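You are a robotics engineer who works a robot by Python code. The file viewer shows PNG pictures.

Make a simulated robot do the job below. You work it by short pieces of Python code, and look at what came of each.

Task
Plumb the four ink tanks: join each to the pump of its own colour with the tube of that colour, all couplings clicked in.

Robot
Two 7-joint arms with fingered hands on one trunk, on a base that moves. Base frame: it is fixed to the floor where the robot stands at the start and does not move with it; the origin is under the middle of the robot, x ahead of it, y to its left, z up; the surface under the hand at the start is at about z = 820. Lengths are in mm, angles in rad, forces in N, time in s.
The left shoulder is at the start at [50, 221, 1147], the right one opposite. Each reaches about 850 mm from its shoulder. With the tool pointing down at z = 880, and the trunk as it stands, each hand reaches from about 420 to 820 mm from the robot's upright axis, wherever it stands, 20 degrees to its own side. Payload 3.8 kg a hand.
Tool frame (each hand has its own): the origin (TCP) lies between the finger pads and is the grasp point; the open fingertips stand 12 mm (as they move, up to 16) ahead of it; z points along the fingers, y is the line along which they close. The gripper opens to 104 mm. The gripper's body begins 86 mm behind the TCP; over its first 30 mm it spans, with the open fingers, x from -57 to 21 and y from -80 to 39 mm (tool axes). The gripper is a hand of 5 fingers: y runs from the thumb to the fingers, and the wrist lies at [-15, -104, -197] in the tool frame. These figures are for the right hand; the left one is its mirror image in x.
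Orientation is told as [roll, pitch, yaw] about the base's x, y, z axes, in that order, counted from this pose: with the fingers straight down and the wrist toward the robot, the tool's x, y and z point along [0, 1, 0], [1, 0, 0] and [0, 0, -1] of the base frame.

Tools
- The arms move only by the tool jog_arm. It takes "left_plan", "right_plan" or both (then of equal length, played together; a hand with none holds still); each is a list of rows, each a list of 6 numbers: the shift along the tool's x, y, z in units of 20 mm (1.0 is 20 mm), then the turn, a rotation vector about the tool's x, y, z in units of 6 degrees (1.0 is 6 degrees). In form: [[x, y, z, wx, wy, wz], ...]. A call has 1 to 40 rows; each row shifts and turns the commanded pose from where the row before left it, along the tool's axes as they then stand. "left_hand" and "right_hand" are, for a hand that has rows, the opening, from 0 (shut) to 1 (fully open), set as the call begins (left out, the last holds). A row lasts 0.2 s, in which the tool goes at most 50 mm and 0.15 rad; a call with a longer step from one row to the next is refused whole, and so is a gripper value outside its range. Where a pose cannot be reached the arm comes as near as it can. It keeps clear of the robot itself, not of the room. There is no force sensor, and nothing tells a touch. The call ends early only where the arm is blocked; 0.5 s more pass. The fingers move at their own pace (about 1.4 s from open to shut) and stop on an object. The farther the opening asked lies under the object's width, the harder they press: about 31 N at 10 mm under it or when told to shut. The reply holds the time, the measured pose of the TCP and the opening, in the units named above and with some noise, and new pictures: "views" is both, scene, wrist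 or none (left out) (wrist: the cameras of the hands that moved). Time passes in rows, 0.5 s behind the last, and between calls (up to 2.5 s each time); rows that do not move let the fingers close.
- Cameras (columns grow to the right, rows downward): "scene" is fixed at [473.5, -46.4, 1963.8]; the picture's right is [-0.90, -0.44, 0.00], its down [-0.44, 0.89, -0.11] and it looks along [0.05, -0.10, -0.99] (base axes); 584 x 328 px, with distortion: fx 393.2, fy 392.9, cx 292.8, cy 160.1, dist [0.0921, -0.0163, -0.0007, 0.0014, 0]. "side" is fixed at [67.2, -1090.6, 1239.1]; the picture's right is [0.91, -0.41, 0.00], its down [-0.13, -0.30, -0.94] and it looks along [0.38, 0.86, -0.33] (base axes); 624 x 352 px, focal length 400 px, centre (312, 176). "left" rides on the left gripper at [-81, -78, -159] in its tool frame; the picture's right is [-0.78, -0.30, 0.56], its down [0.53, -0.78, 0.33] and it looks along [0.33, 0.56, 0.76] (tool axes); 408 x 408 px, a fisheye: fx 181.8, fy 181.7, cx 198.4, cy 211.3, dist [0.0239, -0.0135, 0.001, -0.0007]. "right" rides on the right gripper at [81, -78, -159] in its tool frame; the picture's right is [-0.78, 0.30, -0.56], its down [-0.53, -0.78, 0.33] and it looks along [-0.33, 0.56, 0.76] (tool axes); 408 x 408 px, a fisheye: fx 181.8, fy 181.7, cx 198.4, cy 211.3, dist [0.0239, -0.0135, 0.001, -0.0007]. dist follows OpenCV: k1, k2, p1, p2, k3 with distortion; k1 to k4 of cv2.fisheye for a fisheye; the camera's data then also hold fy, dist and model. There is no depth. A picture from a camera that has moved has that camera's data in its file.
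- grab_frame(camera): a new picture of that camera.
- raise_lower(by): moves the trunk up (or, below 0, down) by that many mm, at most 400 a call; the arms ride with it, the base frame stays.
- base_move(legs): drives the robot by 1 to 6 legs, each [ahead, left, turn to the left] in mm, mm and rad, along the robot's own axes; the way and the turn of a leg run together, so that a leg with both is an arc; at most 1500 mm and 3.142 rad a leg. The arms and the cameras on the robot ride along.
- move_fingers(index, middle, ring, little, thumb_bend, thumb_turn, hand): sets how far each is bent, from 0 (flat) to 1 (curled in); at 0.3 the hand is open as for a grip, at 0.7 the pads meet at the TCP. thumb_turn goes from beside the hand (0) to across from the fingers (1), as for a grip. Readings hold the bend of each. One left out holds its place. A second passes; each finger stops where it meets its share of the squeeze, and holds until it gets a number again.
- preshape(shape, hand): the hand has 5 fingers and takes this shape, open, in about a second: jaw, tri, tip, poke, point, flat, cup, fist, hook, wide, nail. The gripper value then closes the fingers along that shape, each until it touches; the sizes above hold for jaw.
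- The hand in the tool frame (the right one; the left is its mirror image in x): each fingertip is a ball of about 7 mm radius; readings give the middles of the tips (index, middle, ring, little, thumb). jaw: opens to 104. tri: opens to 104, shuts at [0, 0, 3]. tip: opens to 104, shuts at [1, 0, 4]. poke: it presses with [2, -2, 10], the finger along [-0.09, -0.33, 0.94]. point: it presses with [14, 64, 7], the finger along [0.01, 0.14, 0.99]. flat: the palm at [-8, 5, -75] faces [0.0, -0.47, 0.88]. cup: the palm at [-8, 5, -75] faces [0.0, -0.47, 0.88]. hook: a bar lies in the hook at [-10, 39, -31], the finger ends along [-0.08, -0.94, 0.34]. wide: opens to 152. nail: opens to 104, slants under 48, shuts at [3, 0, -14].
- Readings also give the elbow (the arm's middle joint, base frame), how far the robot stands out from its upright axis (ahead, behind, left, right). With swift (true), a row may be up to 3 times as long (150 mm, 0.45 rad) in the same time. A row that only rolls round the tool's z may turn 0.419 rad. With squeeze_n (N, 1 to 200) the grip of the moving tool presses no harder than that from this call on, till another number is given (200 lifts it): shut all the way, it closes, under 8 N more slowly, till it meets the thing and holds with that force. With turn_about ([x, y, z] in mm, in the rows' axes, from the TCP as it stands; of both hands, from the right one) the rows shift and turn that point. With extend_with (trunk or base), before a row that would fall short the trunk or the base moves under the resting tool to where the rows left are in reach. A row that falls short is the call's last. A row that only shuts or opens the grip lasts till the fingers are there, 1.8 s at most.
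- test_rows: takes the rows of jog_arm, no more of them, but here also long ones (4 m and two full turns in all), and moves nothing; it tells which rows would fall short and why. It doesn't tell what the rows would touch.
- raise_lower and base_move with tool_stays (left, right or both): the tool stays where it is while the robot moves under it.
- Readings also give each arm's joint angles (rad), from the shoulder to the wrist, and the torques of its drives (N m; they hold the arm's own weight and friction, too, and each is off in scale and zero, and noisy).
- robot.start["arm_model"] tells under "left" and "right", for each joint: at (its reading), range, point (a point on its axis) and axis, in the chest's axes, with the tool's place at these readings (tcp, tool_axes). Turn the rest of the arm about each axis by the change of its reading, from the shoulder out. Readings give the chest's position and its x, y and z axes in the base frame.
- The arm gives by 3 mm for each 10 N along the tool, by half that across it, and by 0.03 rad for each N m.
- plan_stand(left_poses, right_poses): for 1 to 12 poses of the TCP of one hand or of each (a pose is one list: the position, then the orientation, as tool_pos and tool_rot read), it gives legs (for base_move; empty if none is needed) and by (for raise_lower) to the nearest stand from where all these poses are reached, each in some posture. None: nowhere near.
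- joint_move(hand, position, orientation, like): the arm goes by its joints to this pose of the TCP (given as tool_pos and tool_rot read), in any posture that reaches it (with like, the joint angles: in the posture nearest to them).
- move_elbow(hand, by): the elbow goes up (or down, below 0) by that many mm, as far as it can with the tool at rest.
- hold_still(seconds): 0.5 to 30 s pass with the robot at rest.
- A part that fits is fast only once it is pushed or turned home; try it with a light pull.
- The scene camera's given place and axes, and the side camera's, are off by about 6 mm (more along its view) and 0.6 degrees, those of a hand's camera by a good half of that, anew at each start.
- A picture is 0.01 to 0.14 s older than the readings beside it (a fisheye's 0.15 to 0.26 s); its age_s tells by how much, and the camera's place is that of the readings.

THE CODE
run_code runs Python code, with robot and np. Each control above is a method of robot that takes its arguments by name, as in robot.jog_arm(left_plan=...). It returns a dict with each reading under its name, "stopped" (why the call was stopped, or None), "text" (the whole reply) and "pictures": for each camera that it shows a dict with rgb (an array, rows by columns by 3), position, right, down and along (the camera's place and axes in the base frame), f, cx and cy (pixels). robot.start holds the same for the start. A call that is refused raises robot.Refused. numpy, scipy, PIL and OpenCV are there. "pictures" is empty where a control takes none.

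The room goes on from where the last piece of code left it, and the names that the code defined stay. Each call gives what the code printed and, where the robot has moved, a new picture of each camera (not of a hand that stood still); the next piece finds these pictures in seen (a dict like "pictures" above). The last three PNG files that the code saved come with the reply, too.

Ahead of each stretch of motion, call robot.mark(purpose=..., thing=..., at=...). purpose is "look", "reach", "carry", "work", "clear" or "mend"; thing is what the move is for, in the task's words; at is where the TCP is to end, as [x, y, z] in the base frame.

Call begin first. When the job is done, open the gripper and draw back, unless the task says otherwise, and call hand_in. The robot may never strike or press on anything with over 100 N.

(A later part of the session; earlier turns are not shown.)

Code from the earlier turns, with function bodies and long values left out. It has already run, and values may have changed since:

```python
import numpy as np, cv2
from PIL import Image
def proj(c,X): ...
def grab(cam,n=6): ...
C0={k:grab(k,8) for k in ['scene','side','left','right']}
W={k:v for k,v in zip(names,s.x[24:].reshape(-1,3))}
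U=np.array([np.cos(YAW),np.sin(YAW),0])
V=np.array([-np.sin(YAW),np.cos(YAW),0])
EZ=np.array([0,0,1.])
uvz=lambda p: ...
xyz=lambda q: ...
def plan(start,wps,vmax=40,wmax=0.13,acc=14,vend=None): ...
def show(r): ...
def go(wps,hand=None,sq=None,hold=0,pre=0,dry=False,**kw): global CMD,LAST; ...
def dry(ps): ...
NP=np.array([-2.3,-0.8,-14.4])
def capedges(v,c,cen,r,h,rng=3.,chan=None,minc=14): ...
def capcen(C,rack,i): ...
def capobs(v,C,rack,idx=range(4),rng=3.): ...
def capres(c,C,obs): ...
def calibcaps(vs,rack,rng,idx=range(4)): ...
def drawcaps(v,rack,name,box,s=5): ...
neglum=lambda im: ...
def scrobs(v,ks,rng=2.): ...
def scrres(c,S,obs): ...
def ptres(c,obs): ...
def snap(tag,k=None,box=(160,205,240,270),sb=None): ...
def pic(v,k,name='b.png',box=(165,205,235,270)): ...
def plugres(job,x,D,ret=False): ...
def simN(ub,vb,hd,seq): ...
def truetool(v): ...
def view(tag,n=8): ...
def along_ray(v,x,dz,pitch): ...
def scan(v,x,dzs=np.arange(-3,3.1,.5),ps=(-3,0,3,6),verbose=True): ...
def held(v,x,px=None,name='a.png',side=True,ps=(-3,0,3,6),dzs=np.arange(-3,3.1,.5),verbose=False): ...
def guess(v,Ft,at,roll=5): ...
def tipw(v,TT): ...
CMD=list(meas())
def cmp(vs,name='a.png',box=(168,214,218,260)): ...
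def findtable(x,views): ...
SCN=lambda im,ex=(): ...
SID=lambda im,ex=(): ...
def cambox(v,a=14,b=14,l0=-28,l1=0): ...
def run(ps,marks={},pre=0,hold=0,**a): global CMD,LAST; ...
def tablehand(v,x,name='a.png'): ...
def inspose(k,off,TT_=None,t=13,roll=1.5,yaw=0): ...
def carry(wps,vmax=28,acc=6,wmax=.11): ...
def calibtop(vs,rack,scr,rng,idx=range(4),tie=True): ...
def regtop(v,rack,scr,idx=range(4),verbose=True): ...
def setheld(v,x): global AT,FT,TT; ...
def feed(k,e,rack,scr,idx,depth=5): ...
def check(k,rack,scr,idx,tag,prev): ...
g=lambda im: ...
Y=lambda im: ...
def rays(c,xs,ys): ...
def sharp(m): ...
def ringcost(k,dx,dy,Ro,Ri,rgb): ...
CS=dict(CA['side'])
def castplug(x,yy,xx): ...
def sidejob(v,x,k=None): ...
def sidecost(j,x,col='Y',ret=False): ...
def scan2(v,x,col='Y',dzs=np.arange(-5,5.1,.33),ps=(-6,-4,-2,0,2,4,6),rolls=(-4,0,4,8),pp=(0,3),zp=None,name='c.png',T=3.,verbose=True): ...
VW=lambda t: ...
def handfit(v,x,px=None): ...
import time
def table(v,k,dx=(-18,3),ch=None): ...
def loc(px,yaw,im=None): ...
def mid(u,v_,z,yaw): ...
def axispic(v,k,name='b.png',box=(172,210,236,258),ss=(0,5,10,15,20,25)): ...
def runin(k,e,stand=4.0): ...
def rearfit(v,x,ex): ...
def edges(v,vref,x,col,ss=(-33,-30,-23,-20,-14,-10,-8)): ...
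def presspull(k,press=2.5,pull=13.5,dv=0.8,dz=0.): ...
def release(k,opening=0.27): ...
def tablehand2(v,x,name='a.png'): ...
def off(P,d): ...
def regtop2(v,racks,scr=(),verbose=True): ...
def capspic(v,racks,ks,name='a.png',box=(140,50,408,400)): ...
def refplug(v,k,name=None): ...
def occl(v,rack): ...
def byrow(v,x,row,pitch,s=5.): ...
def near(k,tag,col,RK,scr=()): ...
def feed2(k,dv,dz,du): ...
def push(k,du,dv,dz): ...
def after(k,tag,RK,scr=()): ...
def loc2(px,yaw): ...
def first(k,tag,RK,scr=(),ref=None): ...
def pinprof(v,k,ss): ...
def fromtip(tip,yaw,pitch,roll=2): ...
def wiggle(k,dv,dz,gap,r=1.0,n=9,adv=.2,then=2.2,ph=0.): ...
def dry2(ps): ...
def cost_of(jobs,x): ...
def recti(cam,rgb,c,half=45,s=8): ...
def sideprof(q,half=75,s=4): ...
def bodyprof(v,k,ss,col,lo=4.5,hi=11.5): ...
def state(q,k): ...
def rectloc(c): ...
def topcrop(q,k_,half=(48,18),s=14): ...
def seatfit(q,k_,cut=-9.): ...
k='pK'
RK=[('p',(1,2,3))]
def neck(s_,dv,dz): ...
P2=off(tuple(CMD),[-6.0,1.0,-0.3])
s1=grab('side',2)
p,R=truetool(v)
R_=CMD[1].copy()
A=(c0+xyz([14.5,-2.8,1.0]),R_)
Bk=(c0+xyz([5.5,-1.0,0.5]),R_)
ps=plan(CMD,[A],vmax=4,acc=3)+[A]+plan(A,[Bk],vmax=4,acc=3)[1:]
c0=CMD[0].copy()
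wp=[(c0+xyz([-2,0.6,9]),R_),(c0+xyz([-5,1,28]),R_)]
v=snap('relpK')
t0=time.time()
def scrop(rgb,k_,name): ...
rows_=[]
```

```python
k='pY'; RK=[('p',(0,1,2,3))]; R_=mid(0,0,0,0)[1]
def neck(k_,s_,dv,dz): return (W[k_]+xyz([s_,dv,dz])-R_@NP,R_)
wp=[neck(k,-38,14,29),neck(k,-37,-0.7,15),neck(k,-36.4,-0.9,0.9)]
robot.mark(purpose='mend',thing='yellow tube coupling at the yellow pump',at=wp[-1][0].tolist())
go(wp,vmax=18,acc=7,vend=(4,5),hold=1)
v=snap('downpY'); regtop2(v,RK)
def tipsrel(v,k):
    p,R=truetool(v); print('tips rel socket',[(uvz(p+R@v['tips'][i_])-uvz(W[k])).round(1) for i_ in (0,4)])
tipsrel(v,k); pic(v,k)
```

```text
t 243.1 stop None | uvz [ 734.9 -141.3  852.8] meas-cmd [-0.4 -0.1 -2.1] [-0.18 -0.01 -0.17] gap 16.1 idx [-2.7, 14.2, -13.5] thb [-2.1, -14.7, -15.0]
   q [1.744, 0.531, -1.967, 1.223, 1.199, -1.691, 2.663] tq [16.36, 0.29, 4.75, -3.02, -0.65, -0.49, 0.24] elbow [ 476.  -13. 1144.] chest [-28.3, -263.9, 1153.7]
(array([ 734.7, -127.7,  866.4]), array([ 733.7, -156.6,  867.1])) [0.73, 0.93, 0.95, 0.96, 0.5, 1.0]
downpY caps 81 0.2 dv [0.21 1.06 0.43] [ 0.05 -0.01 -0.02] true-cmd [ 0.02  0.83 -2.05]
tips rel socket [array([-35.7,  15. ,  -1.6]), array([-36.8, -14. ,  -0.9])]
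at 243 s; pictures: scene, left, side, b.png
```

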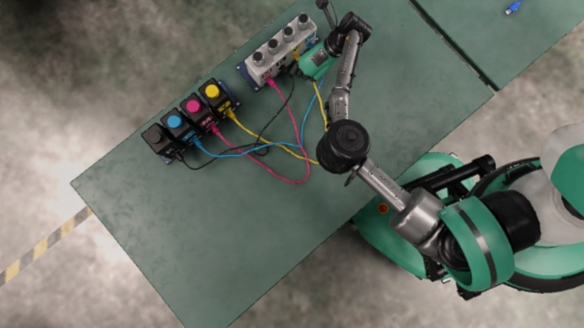

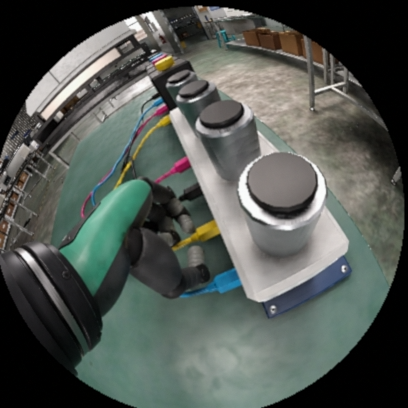

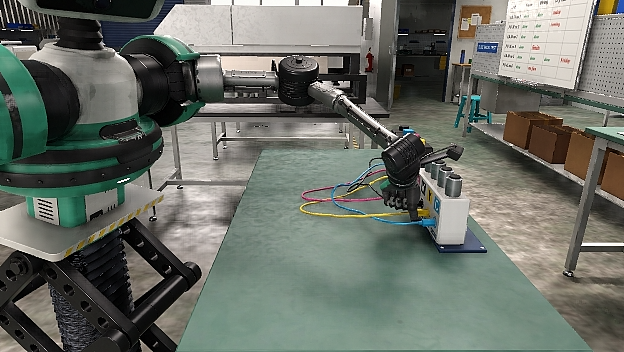

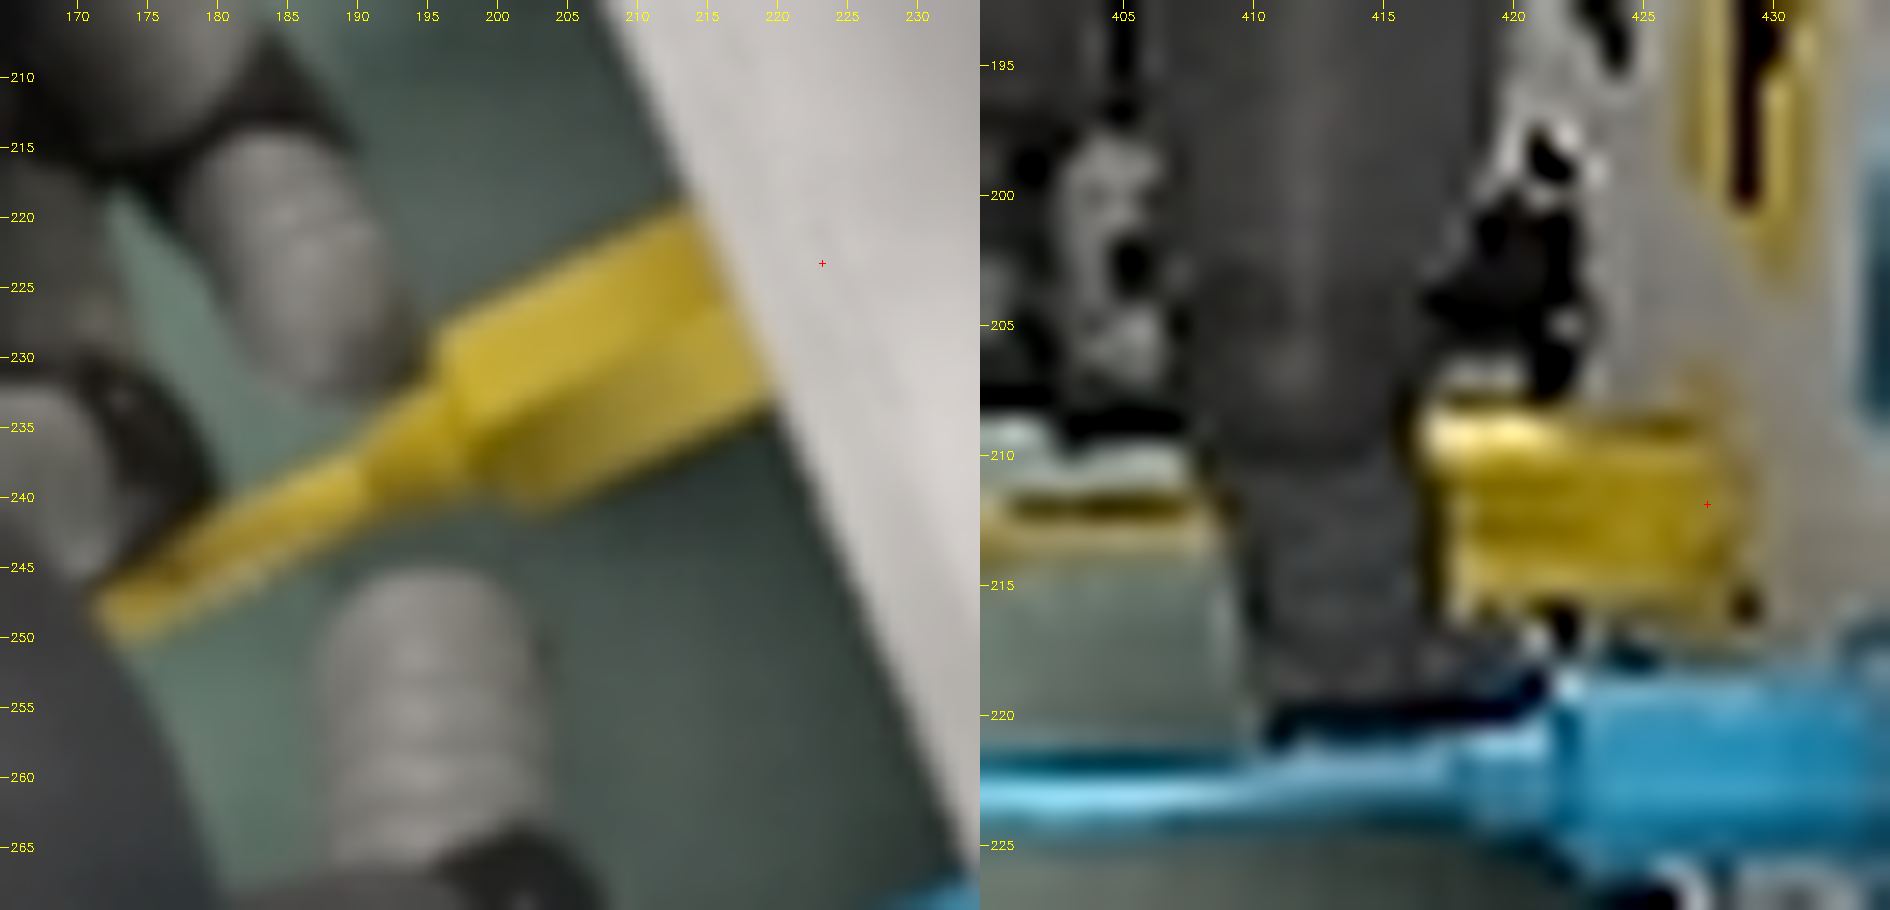

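```python
go([],hand=0.0,sq=20,hold=1)
v0_=snap('gpY'); regtop2(v0_,RK); tipsrel(v0_,k)
P2=off(tuple(CMD),[-5.0,1.0,0.3])
robot.mark(purpose='work',thing='light pull: yellow tube coupling at the yellow pump',at=P2[0].tolist())
go([P2],vmax=3,acc=3,hold=1)
v1_=snap('p1pY'); regtop2(v1_,RK); tipsrel(v1_,k)
LAST=robot.hold_still(seconds=2); show(LAST)
v=snap('p2pY'); regtop2(v,RK); tipsrel(v,k)
Image.fromarray(np.vstack([np.hstack([topcrop(VW(t_),k_,half=(42,16),s=11) for t_ in ('downpY','gpY','p1pY','p2pY')]) for k_ in ('pY','pC')])).save('a.png')
Image.fromarray(np.hstack([scrop(VW(t_)['sd']['rgb'],k,t_) for t_ in ('downpY','gpY','p1pY','p2pY')])).save('b.png')
```

```text
t 244.6 stop None | uvz [ 734.9 -140.7  853.1] meas-cmd [-0.4  0.4 -1.8] [-0.3  -0.06 -0.06] gap 2.8 idx [-3.7, 7.3, -13.8] thb [-2.1, -9.3, -15.9]
   q [1.744, 0.532, -1.965, 1.225, 1.199, -1.691, 2.665] tq [17.09, -0.77, 5.18, -2.62, -0.56, -0.29, 0.17] elbow [ 476.  -13. 1144.] chest [-28.2, -263.8, 1153.7]
(array([ 735.7, -133.8,  867. ]), array([ 733.6, -150.4,  868.3])) [0.75, 0.96, 0.98, 0.99, 0.5, 1.0]
gpY caps 81 0.21 dv [-0.09 -0.01 -0.32] [ 0.01 -0.   -0.  ] true-cmd [-0.2   0.37 -2.65]
tips rel socket [array([-35.1,   7.6,  -1.8]), array([-37.2,  -9. ,  -0.5])]
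t 245.6 stop None | uvz [ 734.3 -140.8  850.7] meas-cmd [ 4.  -0.6 -4.5] [-0.35 -0.06 -0.17] gap 1.6 idx [-4.0, 6.1, -13.7] thb [-2.2, -9.0, -15.8]
   q [1.745, 0.545, -1.965, 1.25, 1.196, -1.695, 2.676] tq [13.89, -1.29, 4.35, -0.66, 0.82, -1.37, 0.0] elbow [ 476.   -8. 1145.] chest [-27.3, -264.7, 1153.0]
(array([ 735.1, -135.1,  865.2]), array([ 732.8, -150.2,  866.6])) [0.76, 1.0, 1.0, 1.0, 0.5, 1.0]
p1pY caps 81 0.26 dv [-0.99  1.51  1.03] [ 0.05 -0.    0.01] true-cmd [ 2.99  0.88 -3.19]
tips rel socket [array([-36.6,   7.9,  -2.1]), array([-38.9,  -7.2,  -0.8])]
t 247.6 stop None | uvz [ 733.8 -140.6  850.6] meas-cmd [ 3.5 -0.4 -4.6] [-0.18 -0.01 -0.06] gap 1.5 idx [-4.0, 6.1, -13.7] thb [-2.2, -9.0, -15.8]
   q [1.745, 0.545, -1.963, 1.248, 1.197, -1.695, 2.674] tq [14.76, -1.56, 4.37, -1.65, 0.69, -1.3, 0.05] elbow [ 476.   -8. 1145.] chest [-27.6, -264.6, 1153.0]
(array([ 734.6, -134.9,  865.2]), array([ 732.4, -150.1,  866.5])) [0.76, 1.0, 1.0, 1.0, 0.5, 1.0]
p2pY caps 87 0.19 dv [-0.94  1.32  0.71] [ 0.04 -0.    0.  ] true-cmd [ 2.56  0.84 -3.59]
tips rel socket [array([-37. ,   7.9,  -2.5]), array([-39.3,  -7.2,  -1.2])]
at 248 s; pictures: scene, left, side, a.png, b.png
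```

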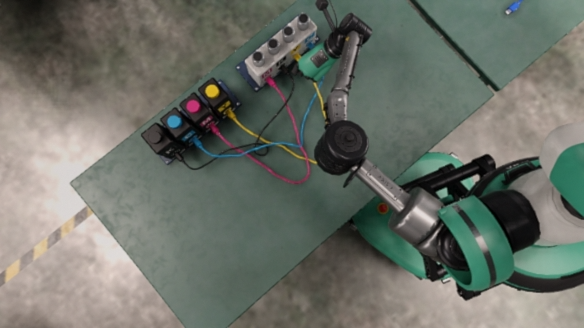

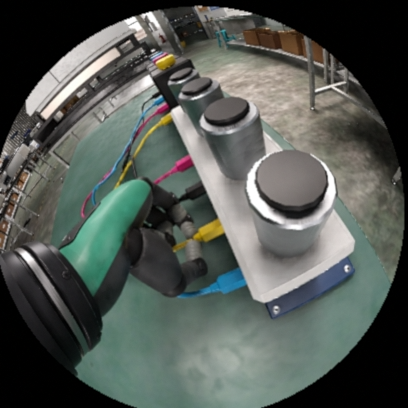

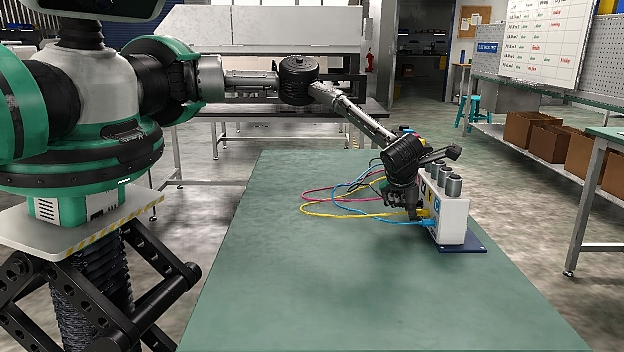

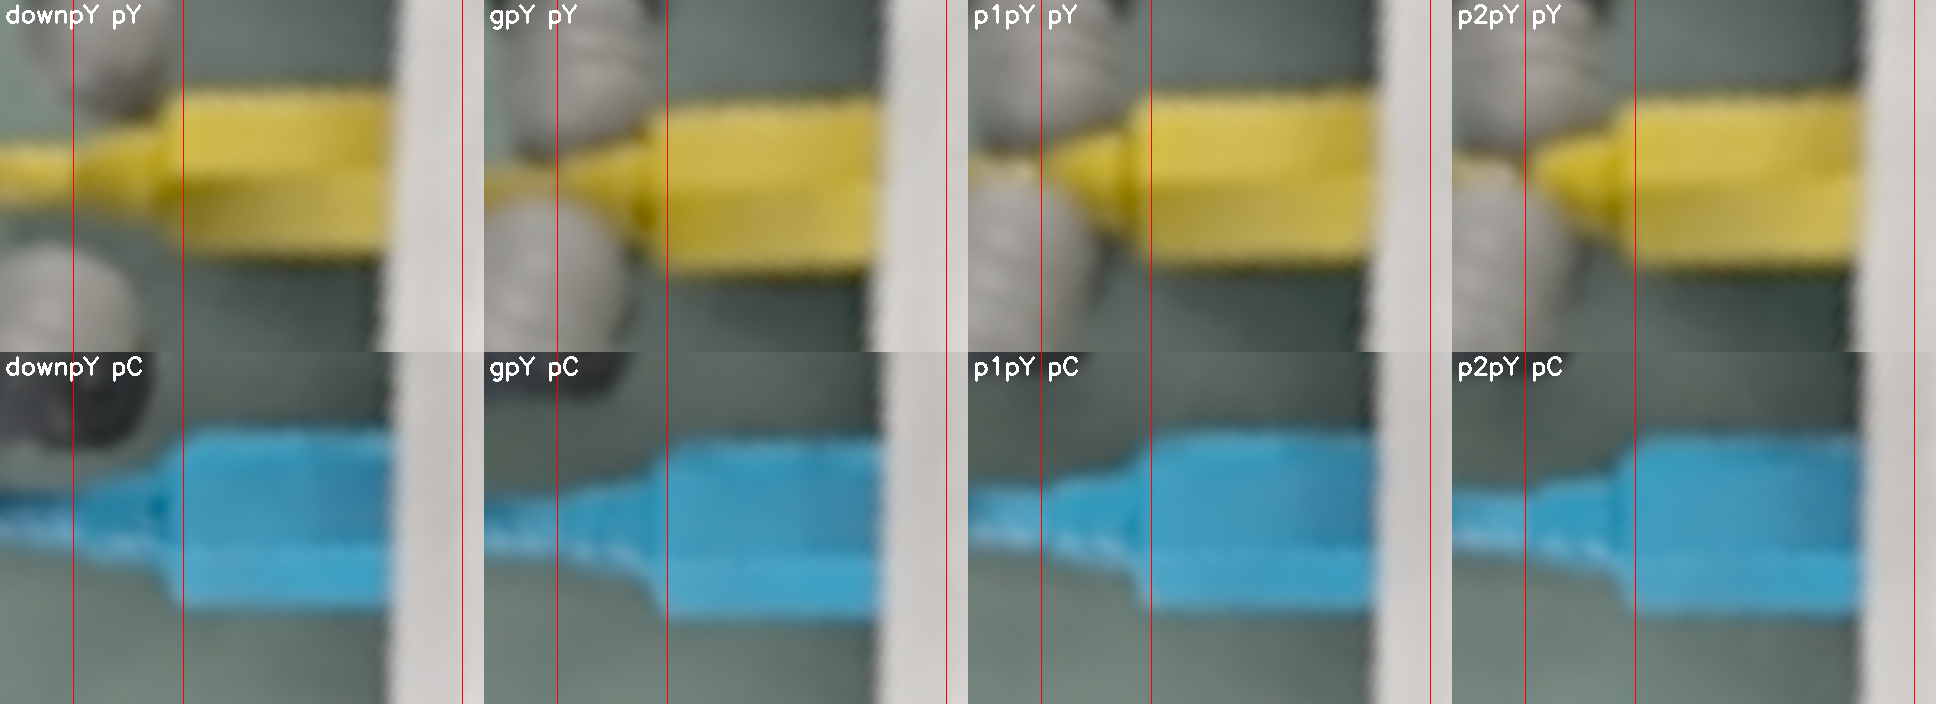

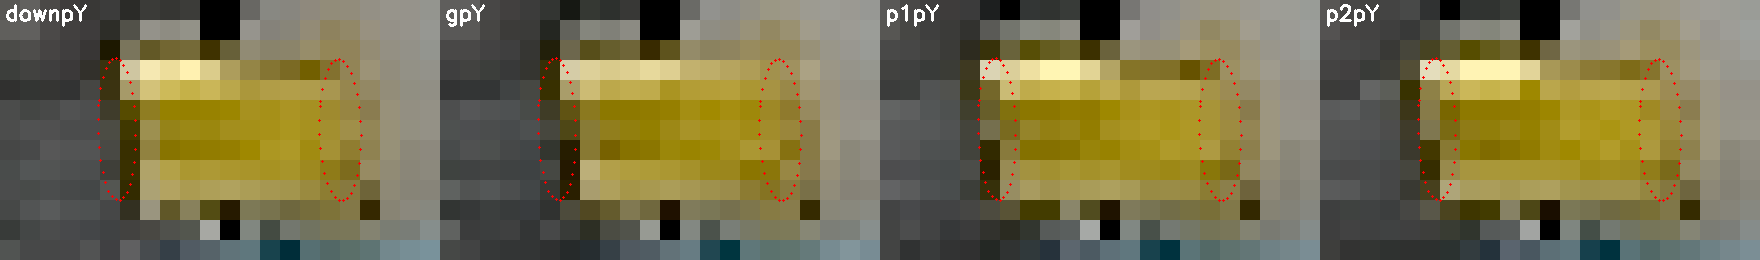

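```python
c0=CMD[0].copy(); R_=CMD[1].copy()
A=(c0+xyz([16.5,-1.6,1.8]),R_)
robot.mark(purpose='work',thing='press home: yellow tube coupling at the yellow pump',at=A[0].tolist())
go([(c0+xyz([6,-.6,1.3]),R_),A],vmax=3.5,acc=3,hold=1)
v=snap('prpY'); regtop2(v,RK); tipsrel(v,k)
Image.fromarray(np.vstack([np.hstack([topcrop(VW(t_),k_,half=(42,16),s=11) for t_ in ('p2pY','prpY')]) for k_ in ('pY','pC')])).save('a.png')
Image.fromarray(np.hstack([scrop(VW(t_)['sd']['rgb'],k,t_) for t_ in ('downpY','p2pY','prpY')])).save('b.png')
```

```text
t 249.2 stop None | uvz [ 739.7 -141.2  853.3] meas-cmd [-7.1  0.5 -3.7] [-0.07  0.05 -0.11] gap 0.4 idx [-4.1, 6.8, -12.7] thb [0.2, -8.8, -16.5]
   q [1.733, 0.515, -1.957, 1.185, 1.197, -1.689, 2.641] tq [23.15, -0.64, 7.71, -5.93, -3.68, 2.35, 0.67] elbow [ 473.  -17. 1142.] chest [-30.6, -263.0, 1152.9]
(array([ 740.1, -134.6,  867.4]), array([ 735. , -150.2,  869.8])) [0.75, 1.0, 1.0, 1.0, 0.5, 1.0]
prpY caps 81 0.2 dv [-0.93  0.96 -0.39] [0.01 0.   0.  ] true-cmd [-8.79  1.69 -3.37]
tips rel socket [array([-31.6,   7.8,  -1.4]), array([-36.6,  -7.8,   0.9])]
at 249 s; pictures: scene, right, left, side, a.png, b.png
```

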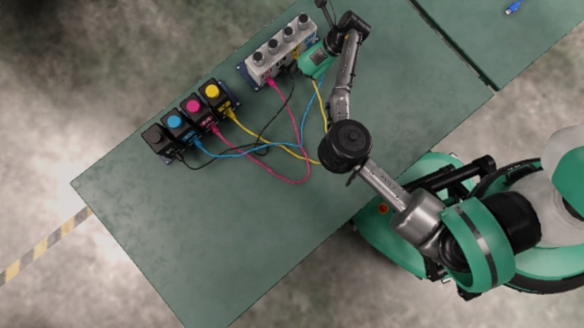

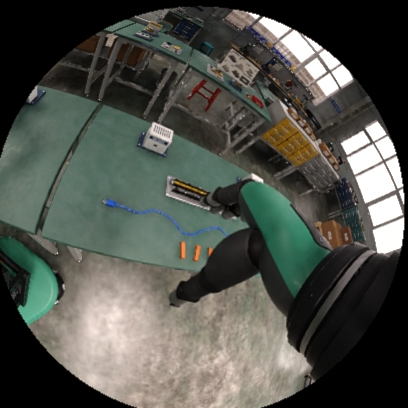

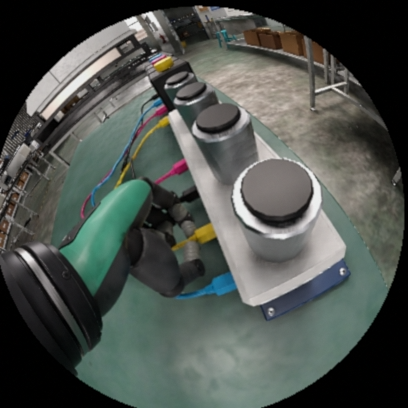

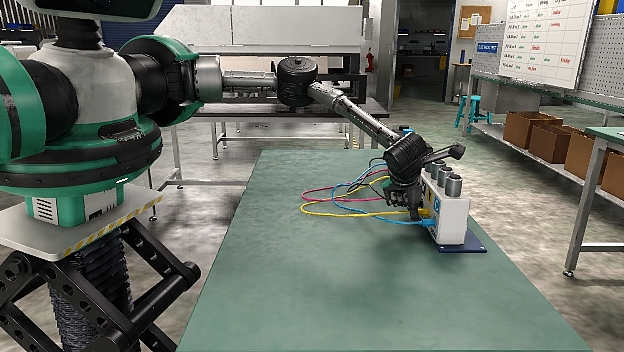

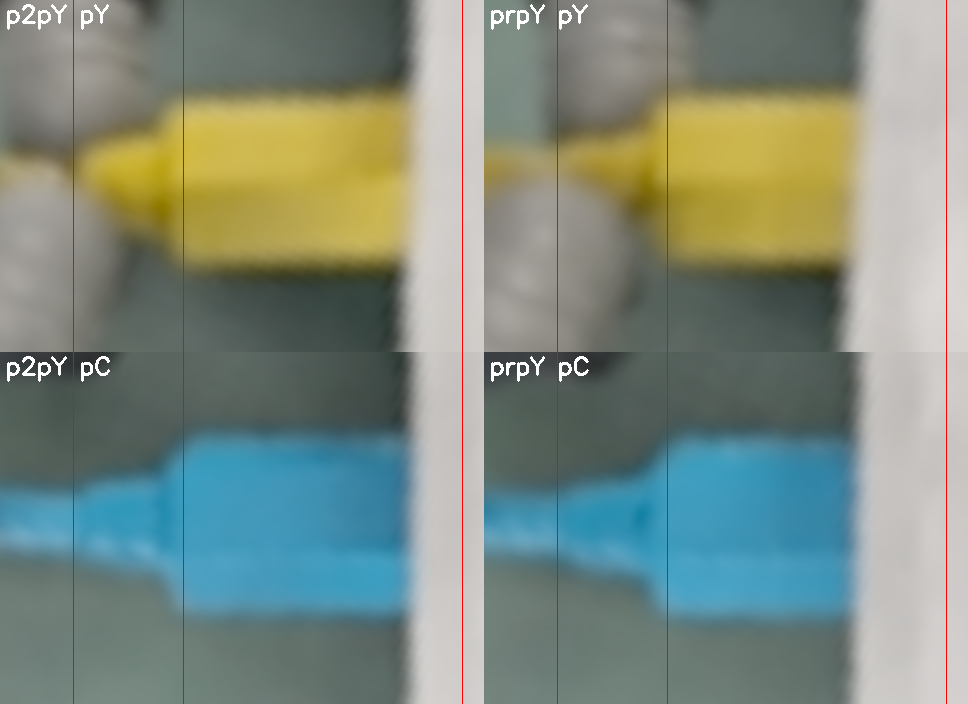

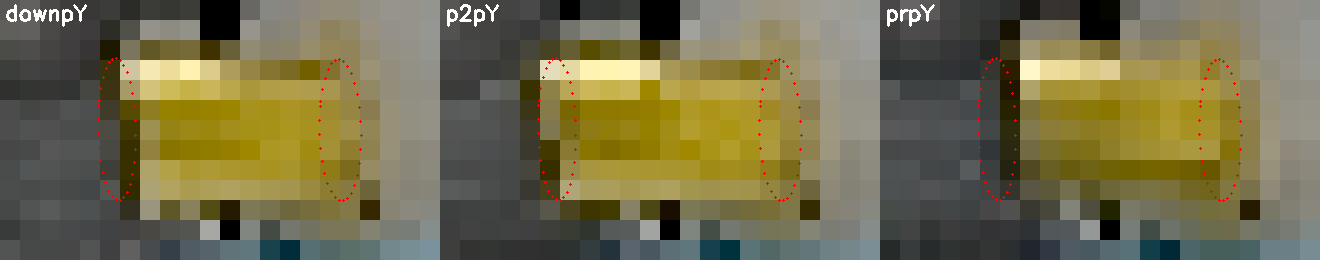

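```python
c0=CMD[0].copy(); R_=CMD[1].copy()
Bk=(c0+xyz([-9.3,1.2,-1.0]),R_)
robot.mark(purpose='clear',thing='yellow tube at the yellow pump',at=(Bk[0]+xyz([-5,1,28])).tolist())
go([Bk],vmax=4.5,acc=4)
c0=CMD[0].copy(); R_=mid(0,0,0,0)[1]; k='tK'; RK=[('t',(2,3))]
wp=[(c0+xyz([-1.5,0.5,9]),R_),(c0+xyz([-6,3,30]),R_),mid(705,-50,925,0),mid(700,170,930,0),neck(k,-42,-14,42),neck(k,-37,-1.8,17),neck(k,-36.4,-1.8,2.0)]
ps=plan(CMD,wp,vmax=38,acc=8,vend=(4,5)); print(len(ps),dry(ps[1:])); print(np.round([uvz(p_[0]) for p_ in ps]).astype(int).tolist())
v=snap('easepY'); regtop2(v,[('p',(0,1,2,3))]); tipsrel(v,'pY')
```

```text
t 250.1 stop None | uvz [ 738.1 -139.6  853.3] meas-cmd [ 0.6  1.  -2.7] [-0.13 -0.12 -0.12] gap 0.1 idx [-4.1, 6.8, -12.7] thb [-1.5, -9.1, -15.5]
   q [1.738, 0.536, -1.953, 1.223, 1.19, -1.696, 2.66] tq [18.06, -0.89, 5.57, -3.21, -0.97, 0.02, 0.22] elbow [ 475.   -9. 1144.] chest [-27.6, -263.8, 1153.0]
21 ok
[[737, -141, 856], [737, -140, 860], [735, -139, 872], [730, -136, 890], [721, -117, 906], [711, -86, 918], [705, -51, 925], [703, -15, 927], [702, 22, 928], [701, 58, 929], [701, 95, 929], [700, 131, 930], [700, 168, 930], [704, 204, 927], [713, 238, 919], [723, 268, 907], [731, 288, 892], [734, 296, 876], [735, 297, 864], [735, 297, 859], [735, 297, 856]]
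(array([ 739. , -133.8,  866.4]), array([ 735.9, -149.7,  868.1])) [0.75, 1.0, 1.0, 1.0, 0.5, 1.0]
easepY caps 86 0.2 dv [-1.18  0.9   0.16] [ 0.04  0.   -0.01] true-cmd [-0.74  1.31 -2.84]
tips rel socket [array([-32.8,   8.7,  -1.9]), array([-36. ,  -7.3,  -0.1])]
at 250 s; pictures: scene, side
```

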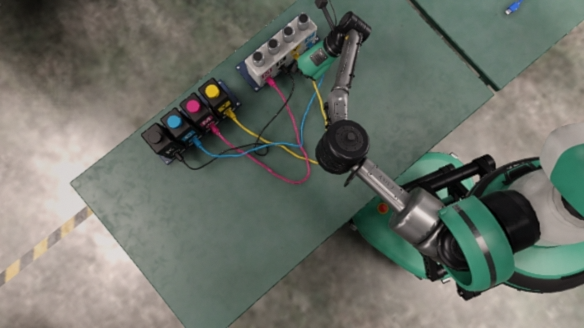

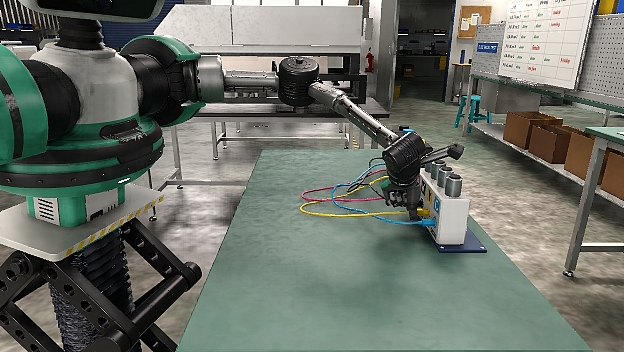

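```python
robot.mark(purpose='mend',thing='black tube coupling at the black tank',at=wp[-1][0].tolist())
run(ps,pre=2,hold=1,left_hand=0.14,squeeze_n=200)
v=snap('downtK'); regtop2(v,RK); tipsrel(v,k); pic(v,k)
Image.fromarray(np.vstack([np.hstack([topcrop(v,k_,half=(46,18),s=11) for k_ in ('tY','tM','tC','tK')])])).save('a.png')
Image.fromarray(np.hstack([scrop(v['sd']['rgb'],k_,k_) for k_ in ('pM','pK','pY','pC')])).save('c.png')
```

```text
t 255.6 stop None | uvz [734.6 298.8 852. ] meas-cmd [-0.7  1.8 -4. ] [-0.12 -0.06 -0.11] gap 15.9 idx [-2.8, 14.9, -13.2] thb [-2.8, -16.2, -14.2]
   q [1.82, 1.297, -2.082, 1.103, 1.035, -1.164, 1.99] tq [10.18, -1.43, 4.77, -3.1, -0.73, -0.08, 0.2] elbow [ 366.  178. 1145.] chest [-28.1, -263.7, 1153.2]
(array([734.8, 312.5, 866.6]), array([734.5, 281.4, 866.9])) [0.73, 0.93, 0.95, 0.96, 0.5, 1.0]
downtK caps 49 0.25 dv [-0.61  0.94 -0.42] [ 0.02 -0.   -0.  ] true-cmd [-0.86  1.98 -3.56]
tips rel socket [array([-36.5,  15.9,  -2.2]), array([-36.8, -15.2,  -2. ])]
at 256 s; pictures: scene, left, side, b.png, c.png
```

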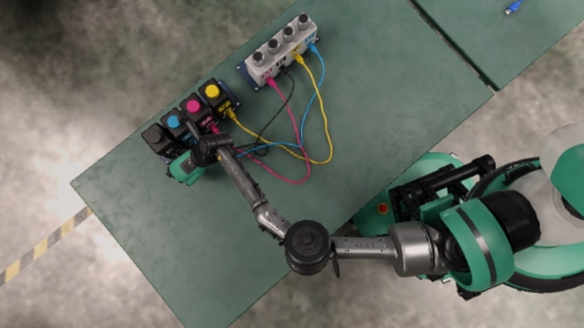

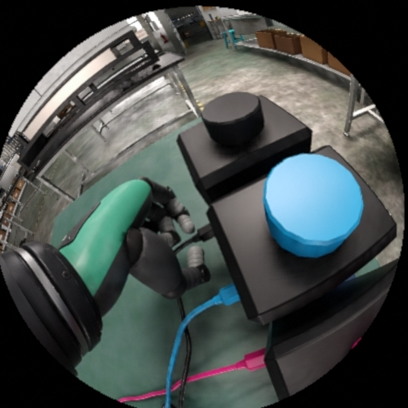

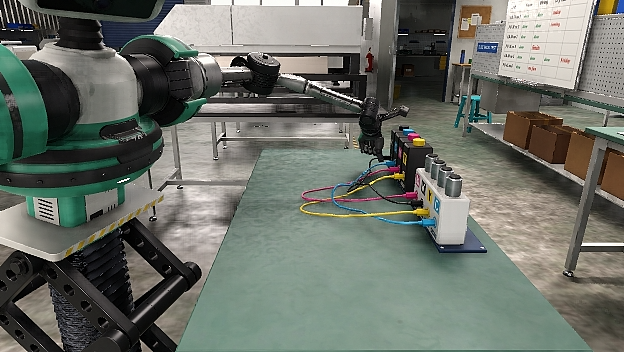

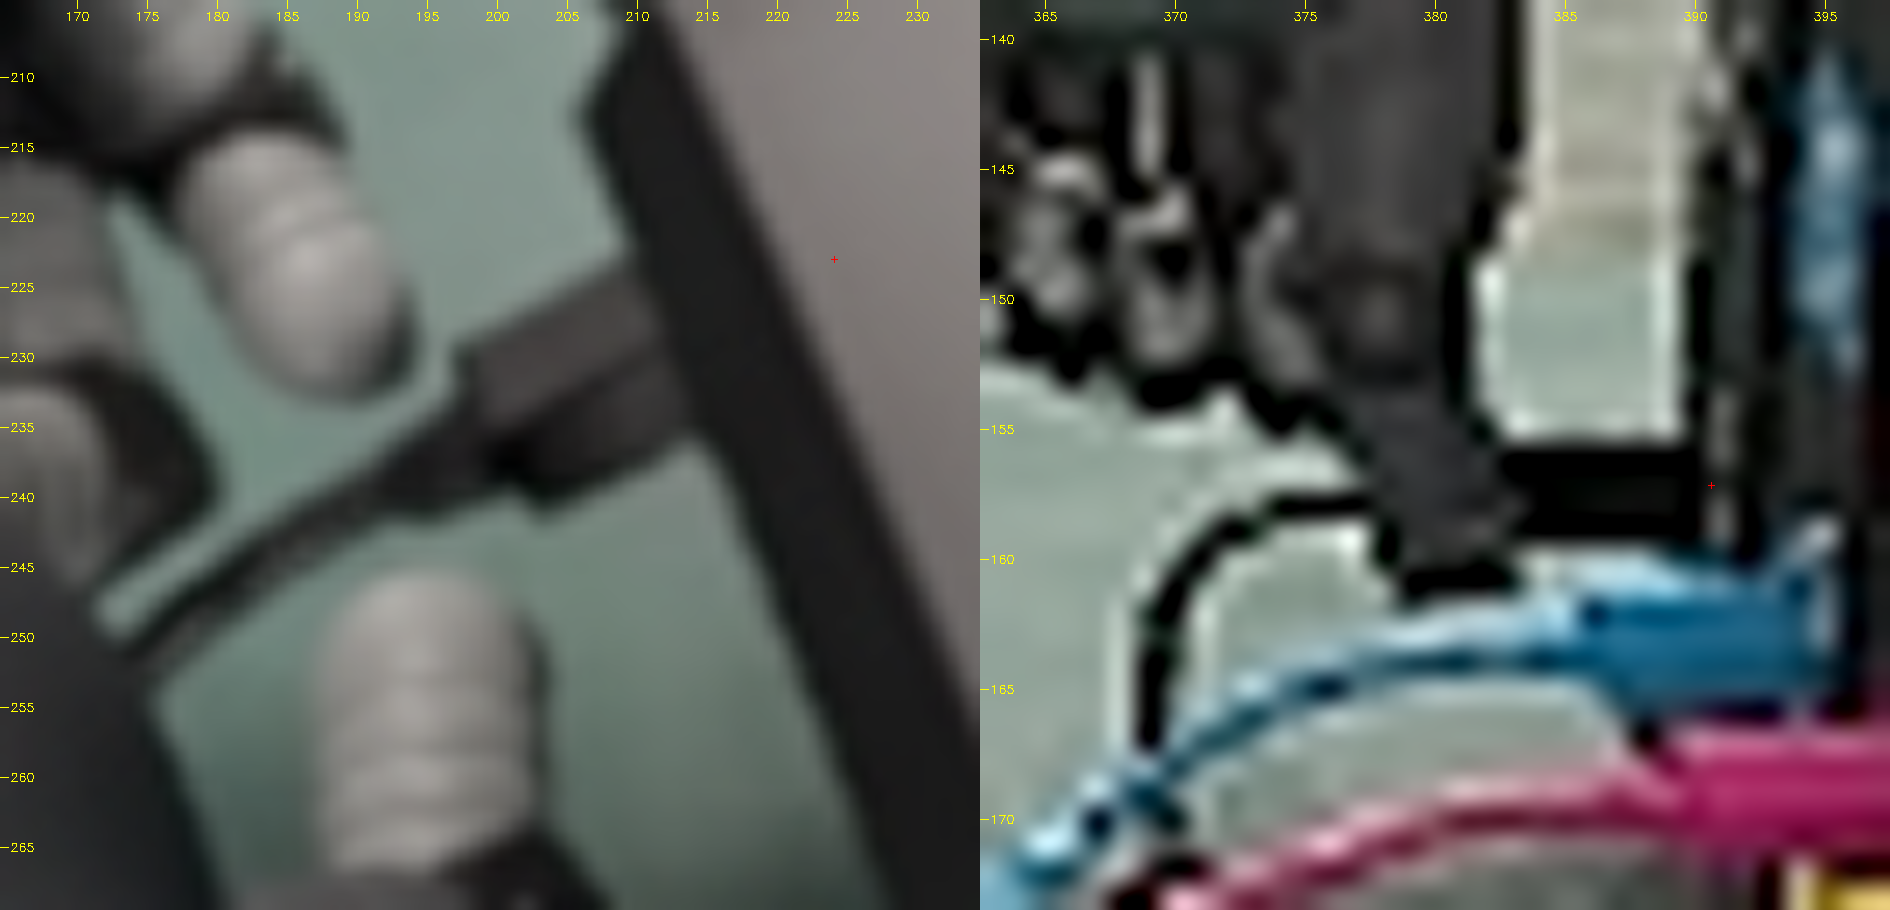

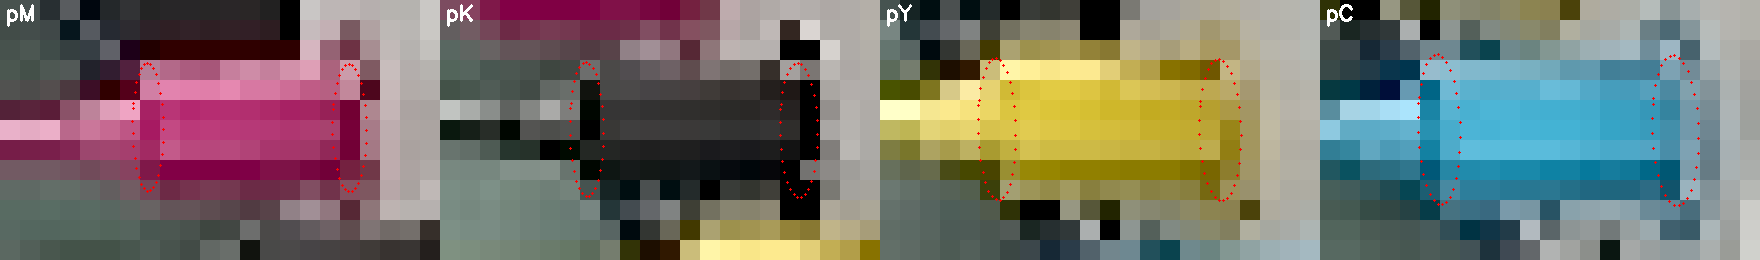

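```python
go([],hand=0.0,sq=22,hold=1)
P2=off(tuple(CMD),[-8.0,1.0,0.3])
robot.mark(purpose='work',thing='light pull: black tube coupling at the black tank',at=P2[0].tolist())
go([P2],vmax=3,acc=3,hold=2)
v=snap('p1tK'); regtop2(v,RK); tipsrel(v,k); table(v,k,dx=(-19,3))
Image.fromarray(np.vstack([np.hstack([topcrop(VW(t_),k_,half=(42,16),s=11) for k_ in ('tY','tM','tC','tK')]) for t_ in ('downtK','p1tK')])).save('a.png')
cmp([VW('downtK'),v],'b.png',box=(165,205,235,265))
```

```text
t 257.1 stop None | uvz [734.8 298.6 853.9] meas-cmd [-0.5  1.6 -2.1] [-0.12 -0.06 -0.11] gap 2.1 idx [-3.8, 6.4, -13.7] thb [-2.6, -9.6, -15.4]
   q [1.82, 1.299, -2.082, 1.103, 1.037, -1.166, 1.99] tq [10.01, -2.55, 5.52, -2.52, -0.67, 0.27, 0.27] elbow [ 366.  178. 1145.] chest [-28.8, -263.3, 1153.5]
t 258.4 stop None | uvz [730.3 297.8 852.6] meas-cmd [ 3.1 -0.2 -3.7] [-0.35 -0.12 -0.4 ] gap 0.3 idx [-4.4, 3.3, -14.3] thb [-3.7, -7.8, -15.7]
   q [1.829, 1.325, -2.077, 1.141, 1.018, -1.173, 1.998] tq [8.0, 0.69, 3.18, -2.61, -0.15, -1.18, 0.04] elbow [ 356.  183. 1144.] chest [-27.7, -263.4, 1153.3]
(array([731.6, 300.7, 868.5]), array([730.5, 289.5, 869.5])) [0.76, 1.0, 1.0, 1.0, 1.0, 1.0]
p1tK caps 50 0.19 dv [-0.02  0.51 -1.27] [ 0.01 -0.   -0.01] true-cmd [ 3.25  0.22 -3.97]
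tips rel socket [array([-39.1,   3.6,  -1.2]), array([-40.2,  -7.5,  -0.2])]
socket px [390.67 157.28]
    [371 372 373 374 375 376 377 378 379 380 381 382 383 384 385 386 387 388 389 390 391 392]
152 [ 45   5   1   3  15  21  24  18   9   0 181 142 144 146 148 150 153 154 167   1  21  26]
153 [ 16   4  73  54   2  10  12   9  14   0 201 155 150 155 159 161 161 161 167  19  17  21]
154 [ 89 135 164 210  28  24  28  33  24   0 133 165 160 158 157 161 164 164 168   0  69  17]
155 [168 153 163 180   5  26  27  27  34   1  97 179 150 162 167 138 142 163 160  23  60   7]
156 [153 136 143 173   0  22  29  29  24  10  63 166   0   0   0   0   0   0   0   0  75   9]
157 [165 174 182 187 122  15  35  39  32  15   1  23   0   8   8   6   7   6   6   0  20   1]
158 [122  94   0   0   0   0  16  25  25  17  29   0   0   2   5   4   7   8   7   0  68   0]
159 [  0   0  96 167 192 183  17  20  23  11   0  72   0   0   0   0   0   0   0   0  71   0]
160 [ 83 177 159 146 148 183   0   0   0   0  42 128 155 150 152 159 158 148  58  22  29   1]
161 [172 139 133 133 135 153  73  88 162 185 164 149 145 143 145 163 181 177 174  76  68  48]
at 258 s; pictures: scene, left, side, a.png, b.png
```

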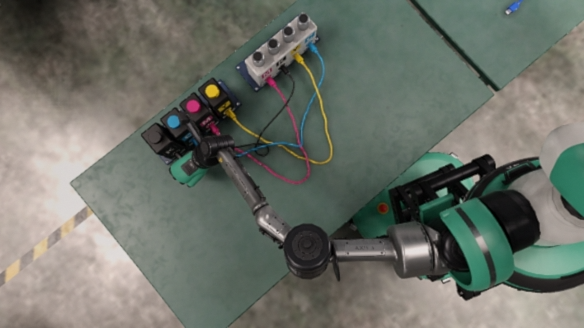

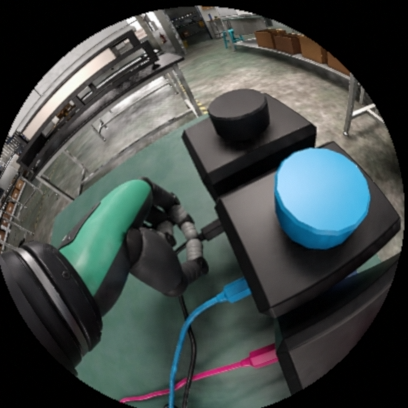

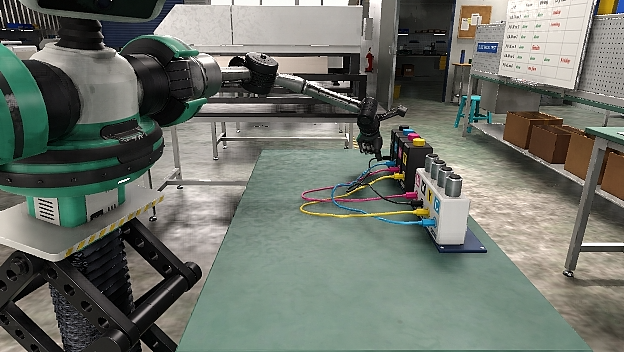

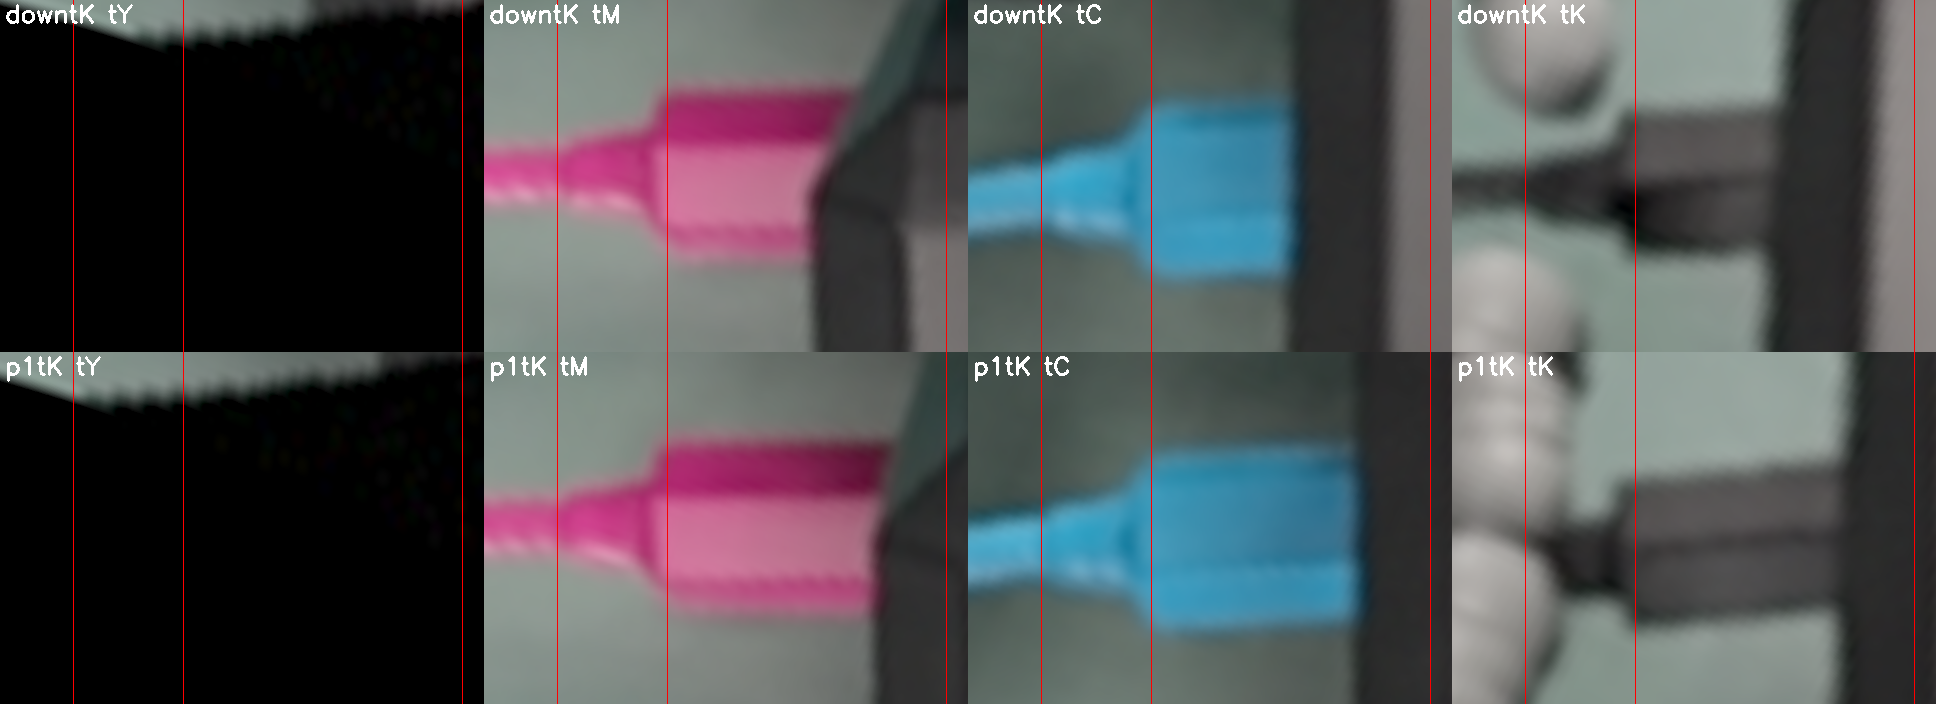

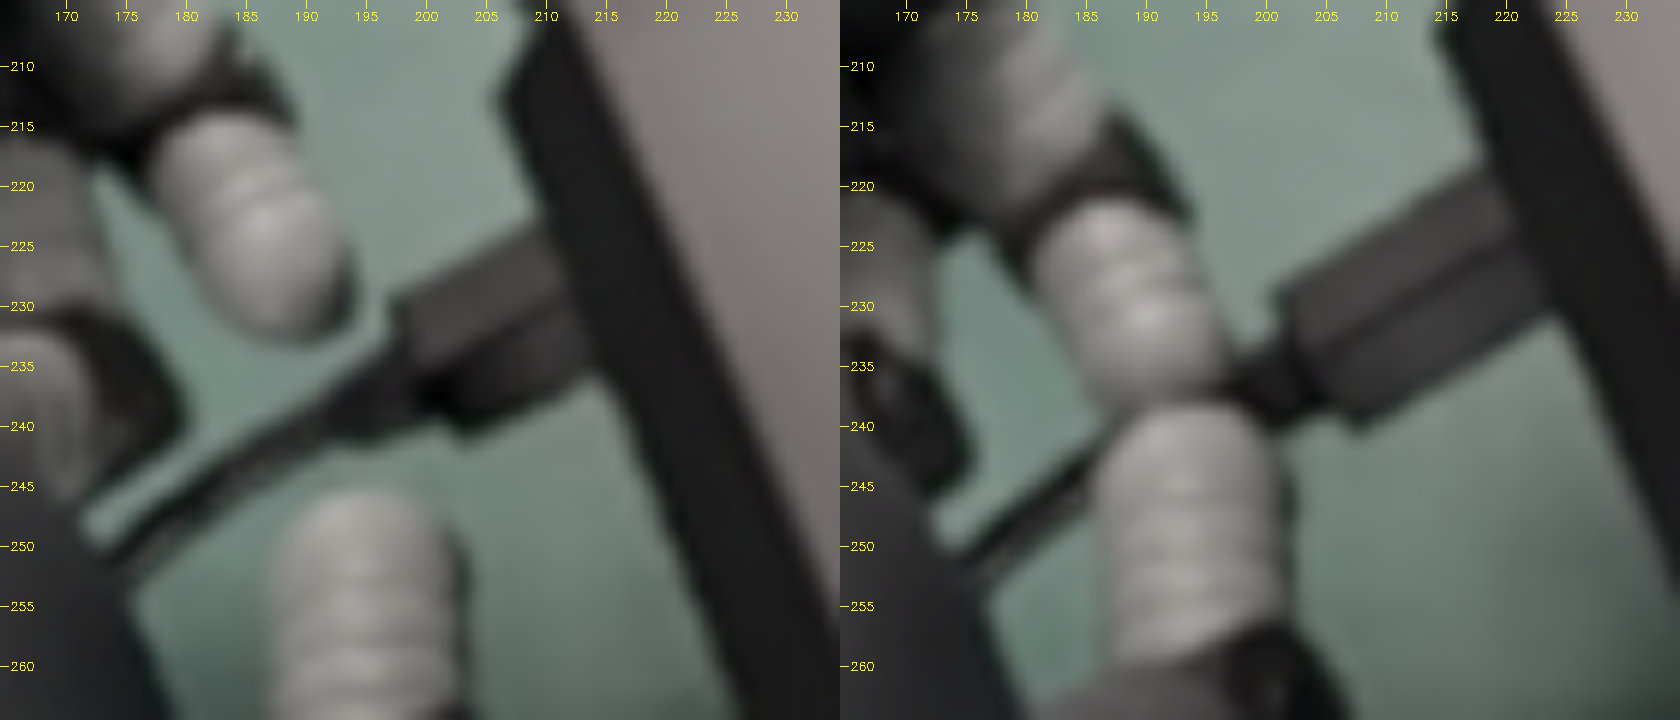

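```python
P1=off(tuple(CMD),[9.4,-1.0,-0.3])
robot.mark(purpose='mend',thing='press home: black tube coupling at the black tank',at=off(P1,[12,-1.7,1.5])[0].tolist())
go([P1],vmax=5,acc=5,hand=0.10,pre=1)
go([],hand=0.0,sq=15,hold=0,pre=1)
P2=off(tuple(CMD),[3,-0.6,0.5]); P3=off(tuple(CMD),[12,-1.7,1.5])
go([P2,P3],vmax=3,acc=2.5,hold=1,hand=0.0,sq=22)
v=snap('prtK'); regtop2(v,RK); tipsrel(v,k); table(v,k,dx=(-19,3))
Image.fromarray(np.vstack([np.hstack([topcrop(VW(t_),k_,half=(42,16),s=11) for k_ in ('tM','tC','tK')]) for t_ in ('downtK','prtK')])).save('a.png')
pic(v,k)
```

```text
t 260.2 stop None | uvz [735.9 296.6 853.2] meas-cmd [-0.8 -0.4 -2.8] [-0.3  -0.06 -0.06] gap 12.2 idx [-3.6, 13.3, -14.2] thb [-2.6, -13.3, -15.0]
   q [1.812, 1.293, -2.072, 1.096, 1.037, -1.164, 1.986] tq [10.11, -1.84, 4.55, -3.79, -0.69, -0.12, 0.23] elbow [ 367.  176. 1145.] chest [-27.3, -263.7, 1154.0]
t 261.1 stop None | uvz [736.7 297.9 852.2] meas-cmd [-0.   0.9 -3.8] [-0.3  -0.06 -0.06] gap 5.0 idx [-5.1, 6.9, -14.8] thb [-2.5, -10.1, -15.6]
   q [1.81, 1.293, -2.072, 1.096, 1.037, -1.162, 1.988] tq [10.16, -2.22, 4.91, -2.75, -0.86, 0.23, 0.39] elbow [ 362.  177. 1144.] chest [-27.2, -263.5, 1154.0]
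t 262.6 stop None | uvz [739.9 299.9 854.5] meas-cmd [-8.8  4.6 -3. ] [-0.07  0.17  0.41] gap 2.1 idx [-3.3, 6.9, -13.4] thb [-0.7, -8.7, -16.4]
   q [1.792, 1.262, -2.066, 1.045, 1.058, -1.159, 1.972] tq [15.32, -8.11, 9.53, -3.57, -1.81, 3.67, 0.74] elbow [ 373.  172. 1144.] chest [-30.1, -262.2, 1154.3]
(array([740.4, 306.6, 869. ]), array([737.3, 290.9, 870.9])) [0.76, 1.0, 1.0, 1.0, 1.0, 1.0]
prtK caps 44 0.22 dv [-2.19  0.88 -1.55] [ 0.02  0.01 -0.  ] true-cmd [-10.73   5.7   -3.97]
tips rel socket [array([-32.5,   9.9,  -1. ]), array([-35.6,  -5.7,   0.9])]
socket px [390.67 157.28]
    [371 372 373 374 375 376 377 378 379 380 381 382 383 384 385 386 387 388 389 390 391 392]
152 [ 33  13  33  19   0   6  17  15  17  15   6   0 180 144 142 145 147 151 167   0  21  24]
153 [ 84  97   0   0  69 123  13  11  15  18  19   0 169 152 152 153 153 154 164  21  16  19]
154 [162 162 171 174 181 190  68  19  31  28  21   0 146 174 155 157 158 161 159   0  68  15]
155 [156 142 135 150 139 153  97  12  35  35  27   7 107 119 107 104 126 126 144   5  61   8]
156 [142 142 145 164 207 178 121  13  25  27  21  18   0   0   0   0   0   0   0   0  53   8]
157 [160 159  89   0   0   0   0   5  26  27  22   8  69   5  11  13  12  11  11   8  11   3]
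158 [131   0   0  94 134 162 208  66  15  25  24  42  19   0   0   0   0   0   0   0  55   0]
159 [  0  88 194 170 163 153 166  95   3  15   5   0   0  43  40  40  42  41   0   0  74   0]
160 [ 30 170 143 141 146 150 159 161   0   0  42  83 112 162 162 169 169 165  52  16  27   1]
161 [150 139 135 131 136 134 145 154 140 175 158 150 141 141 139 167 179 165 151 118  98  88]
at 263 s; pictures: scene, left, side, a.png, b.png
```

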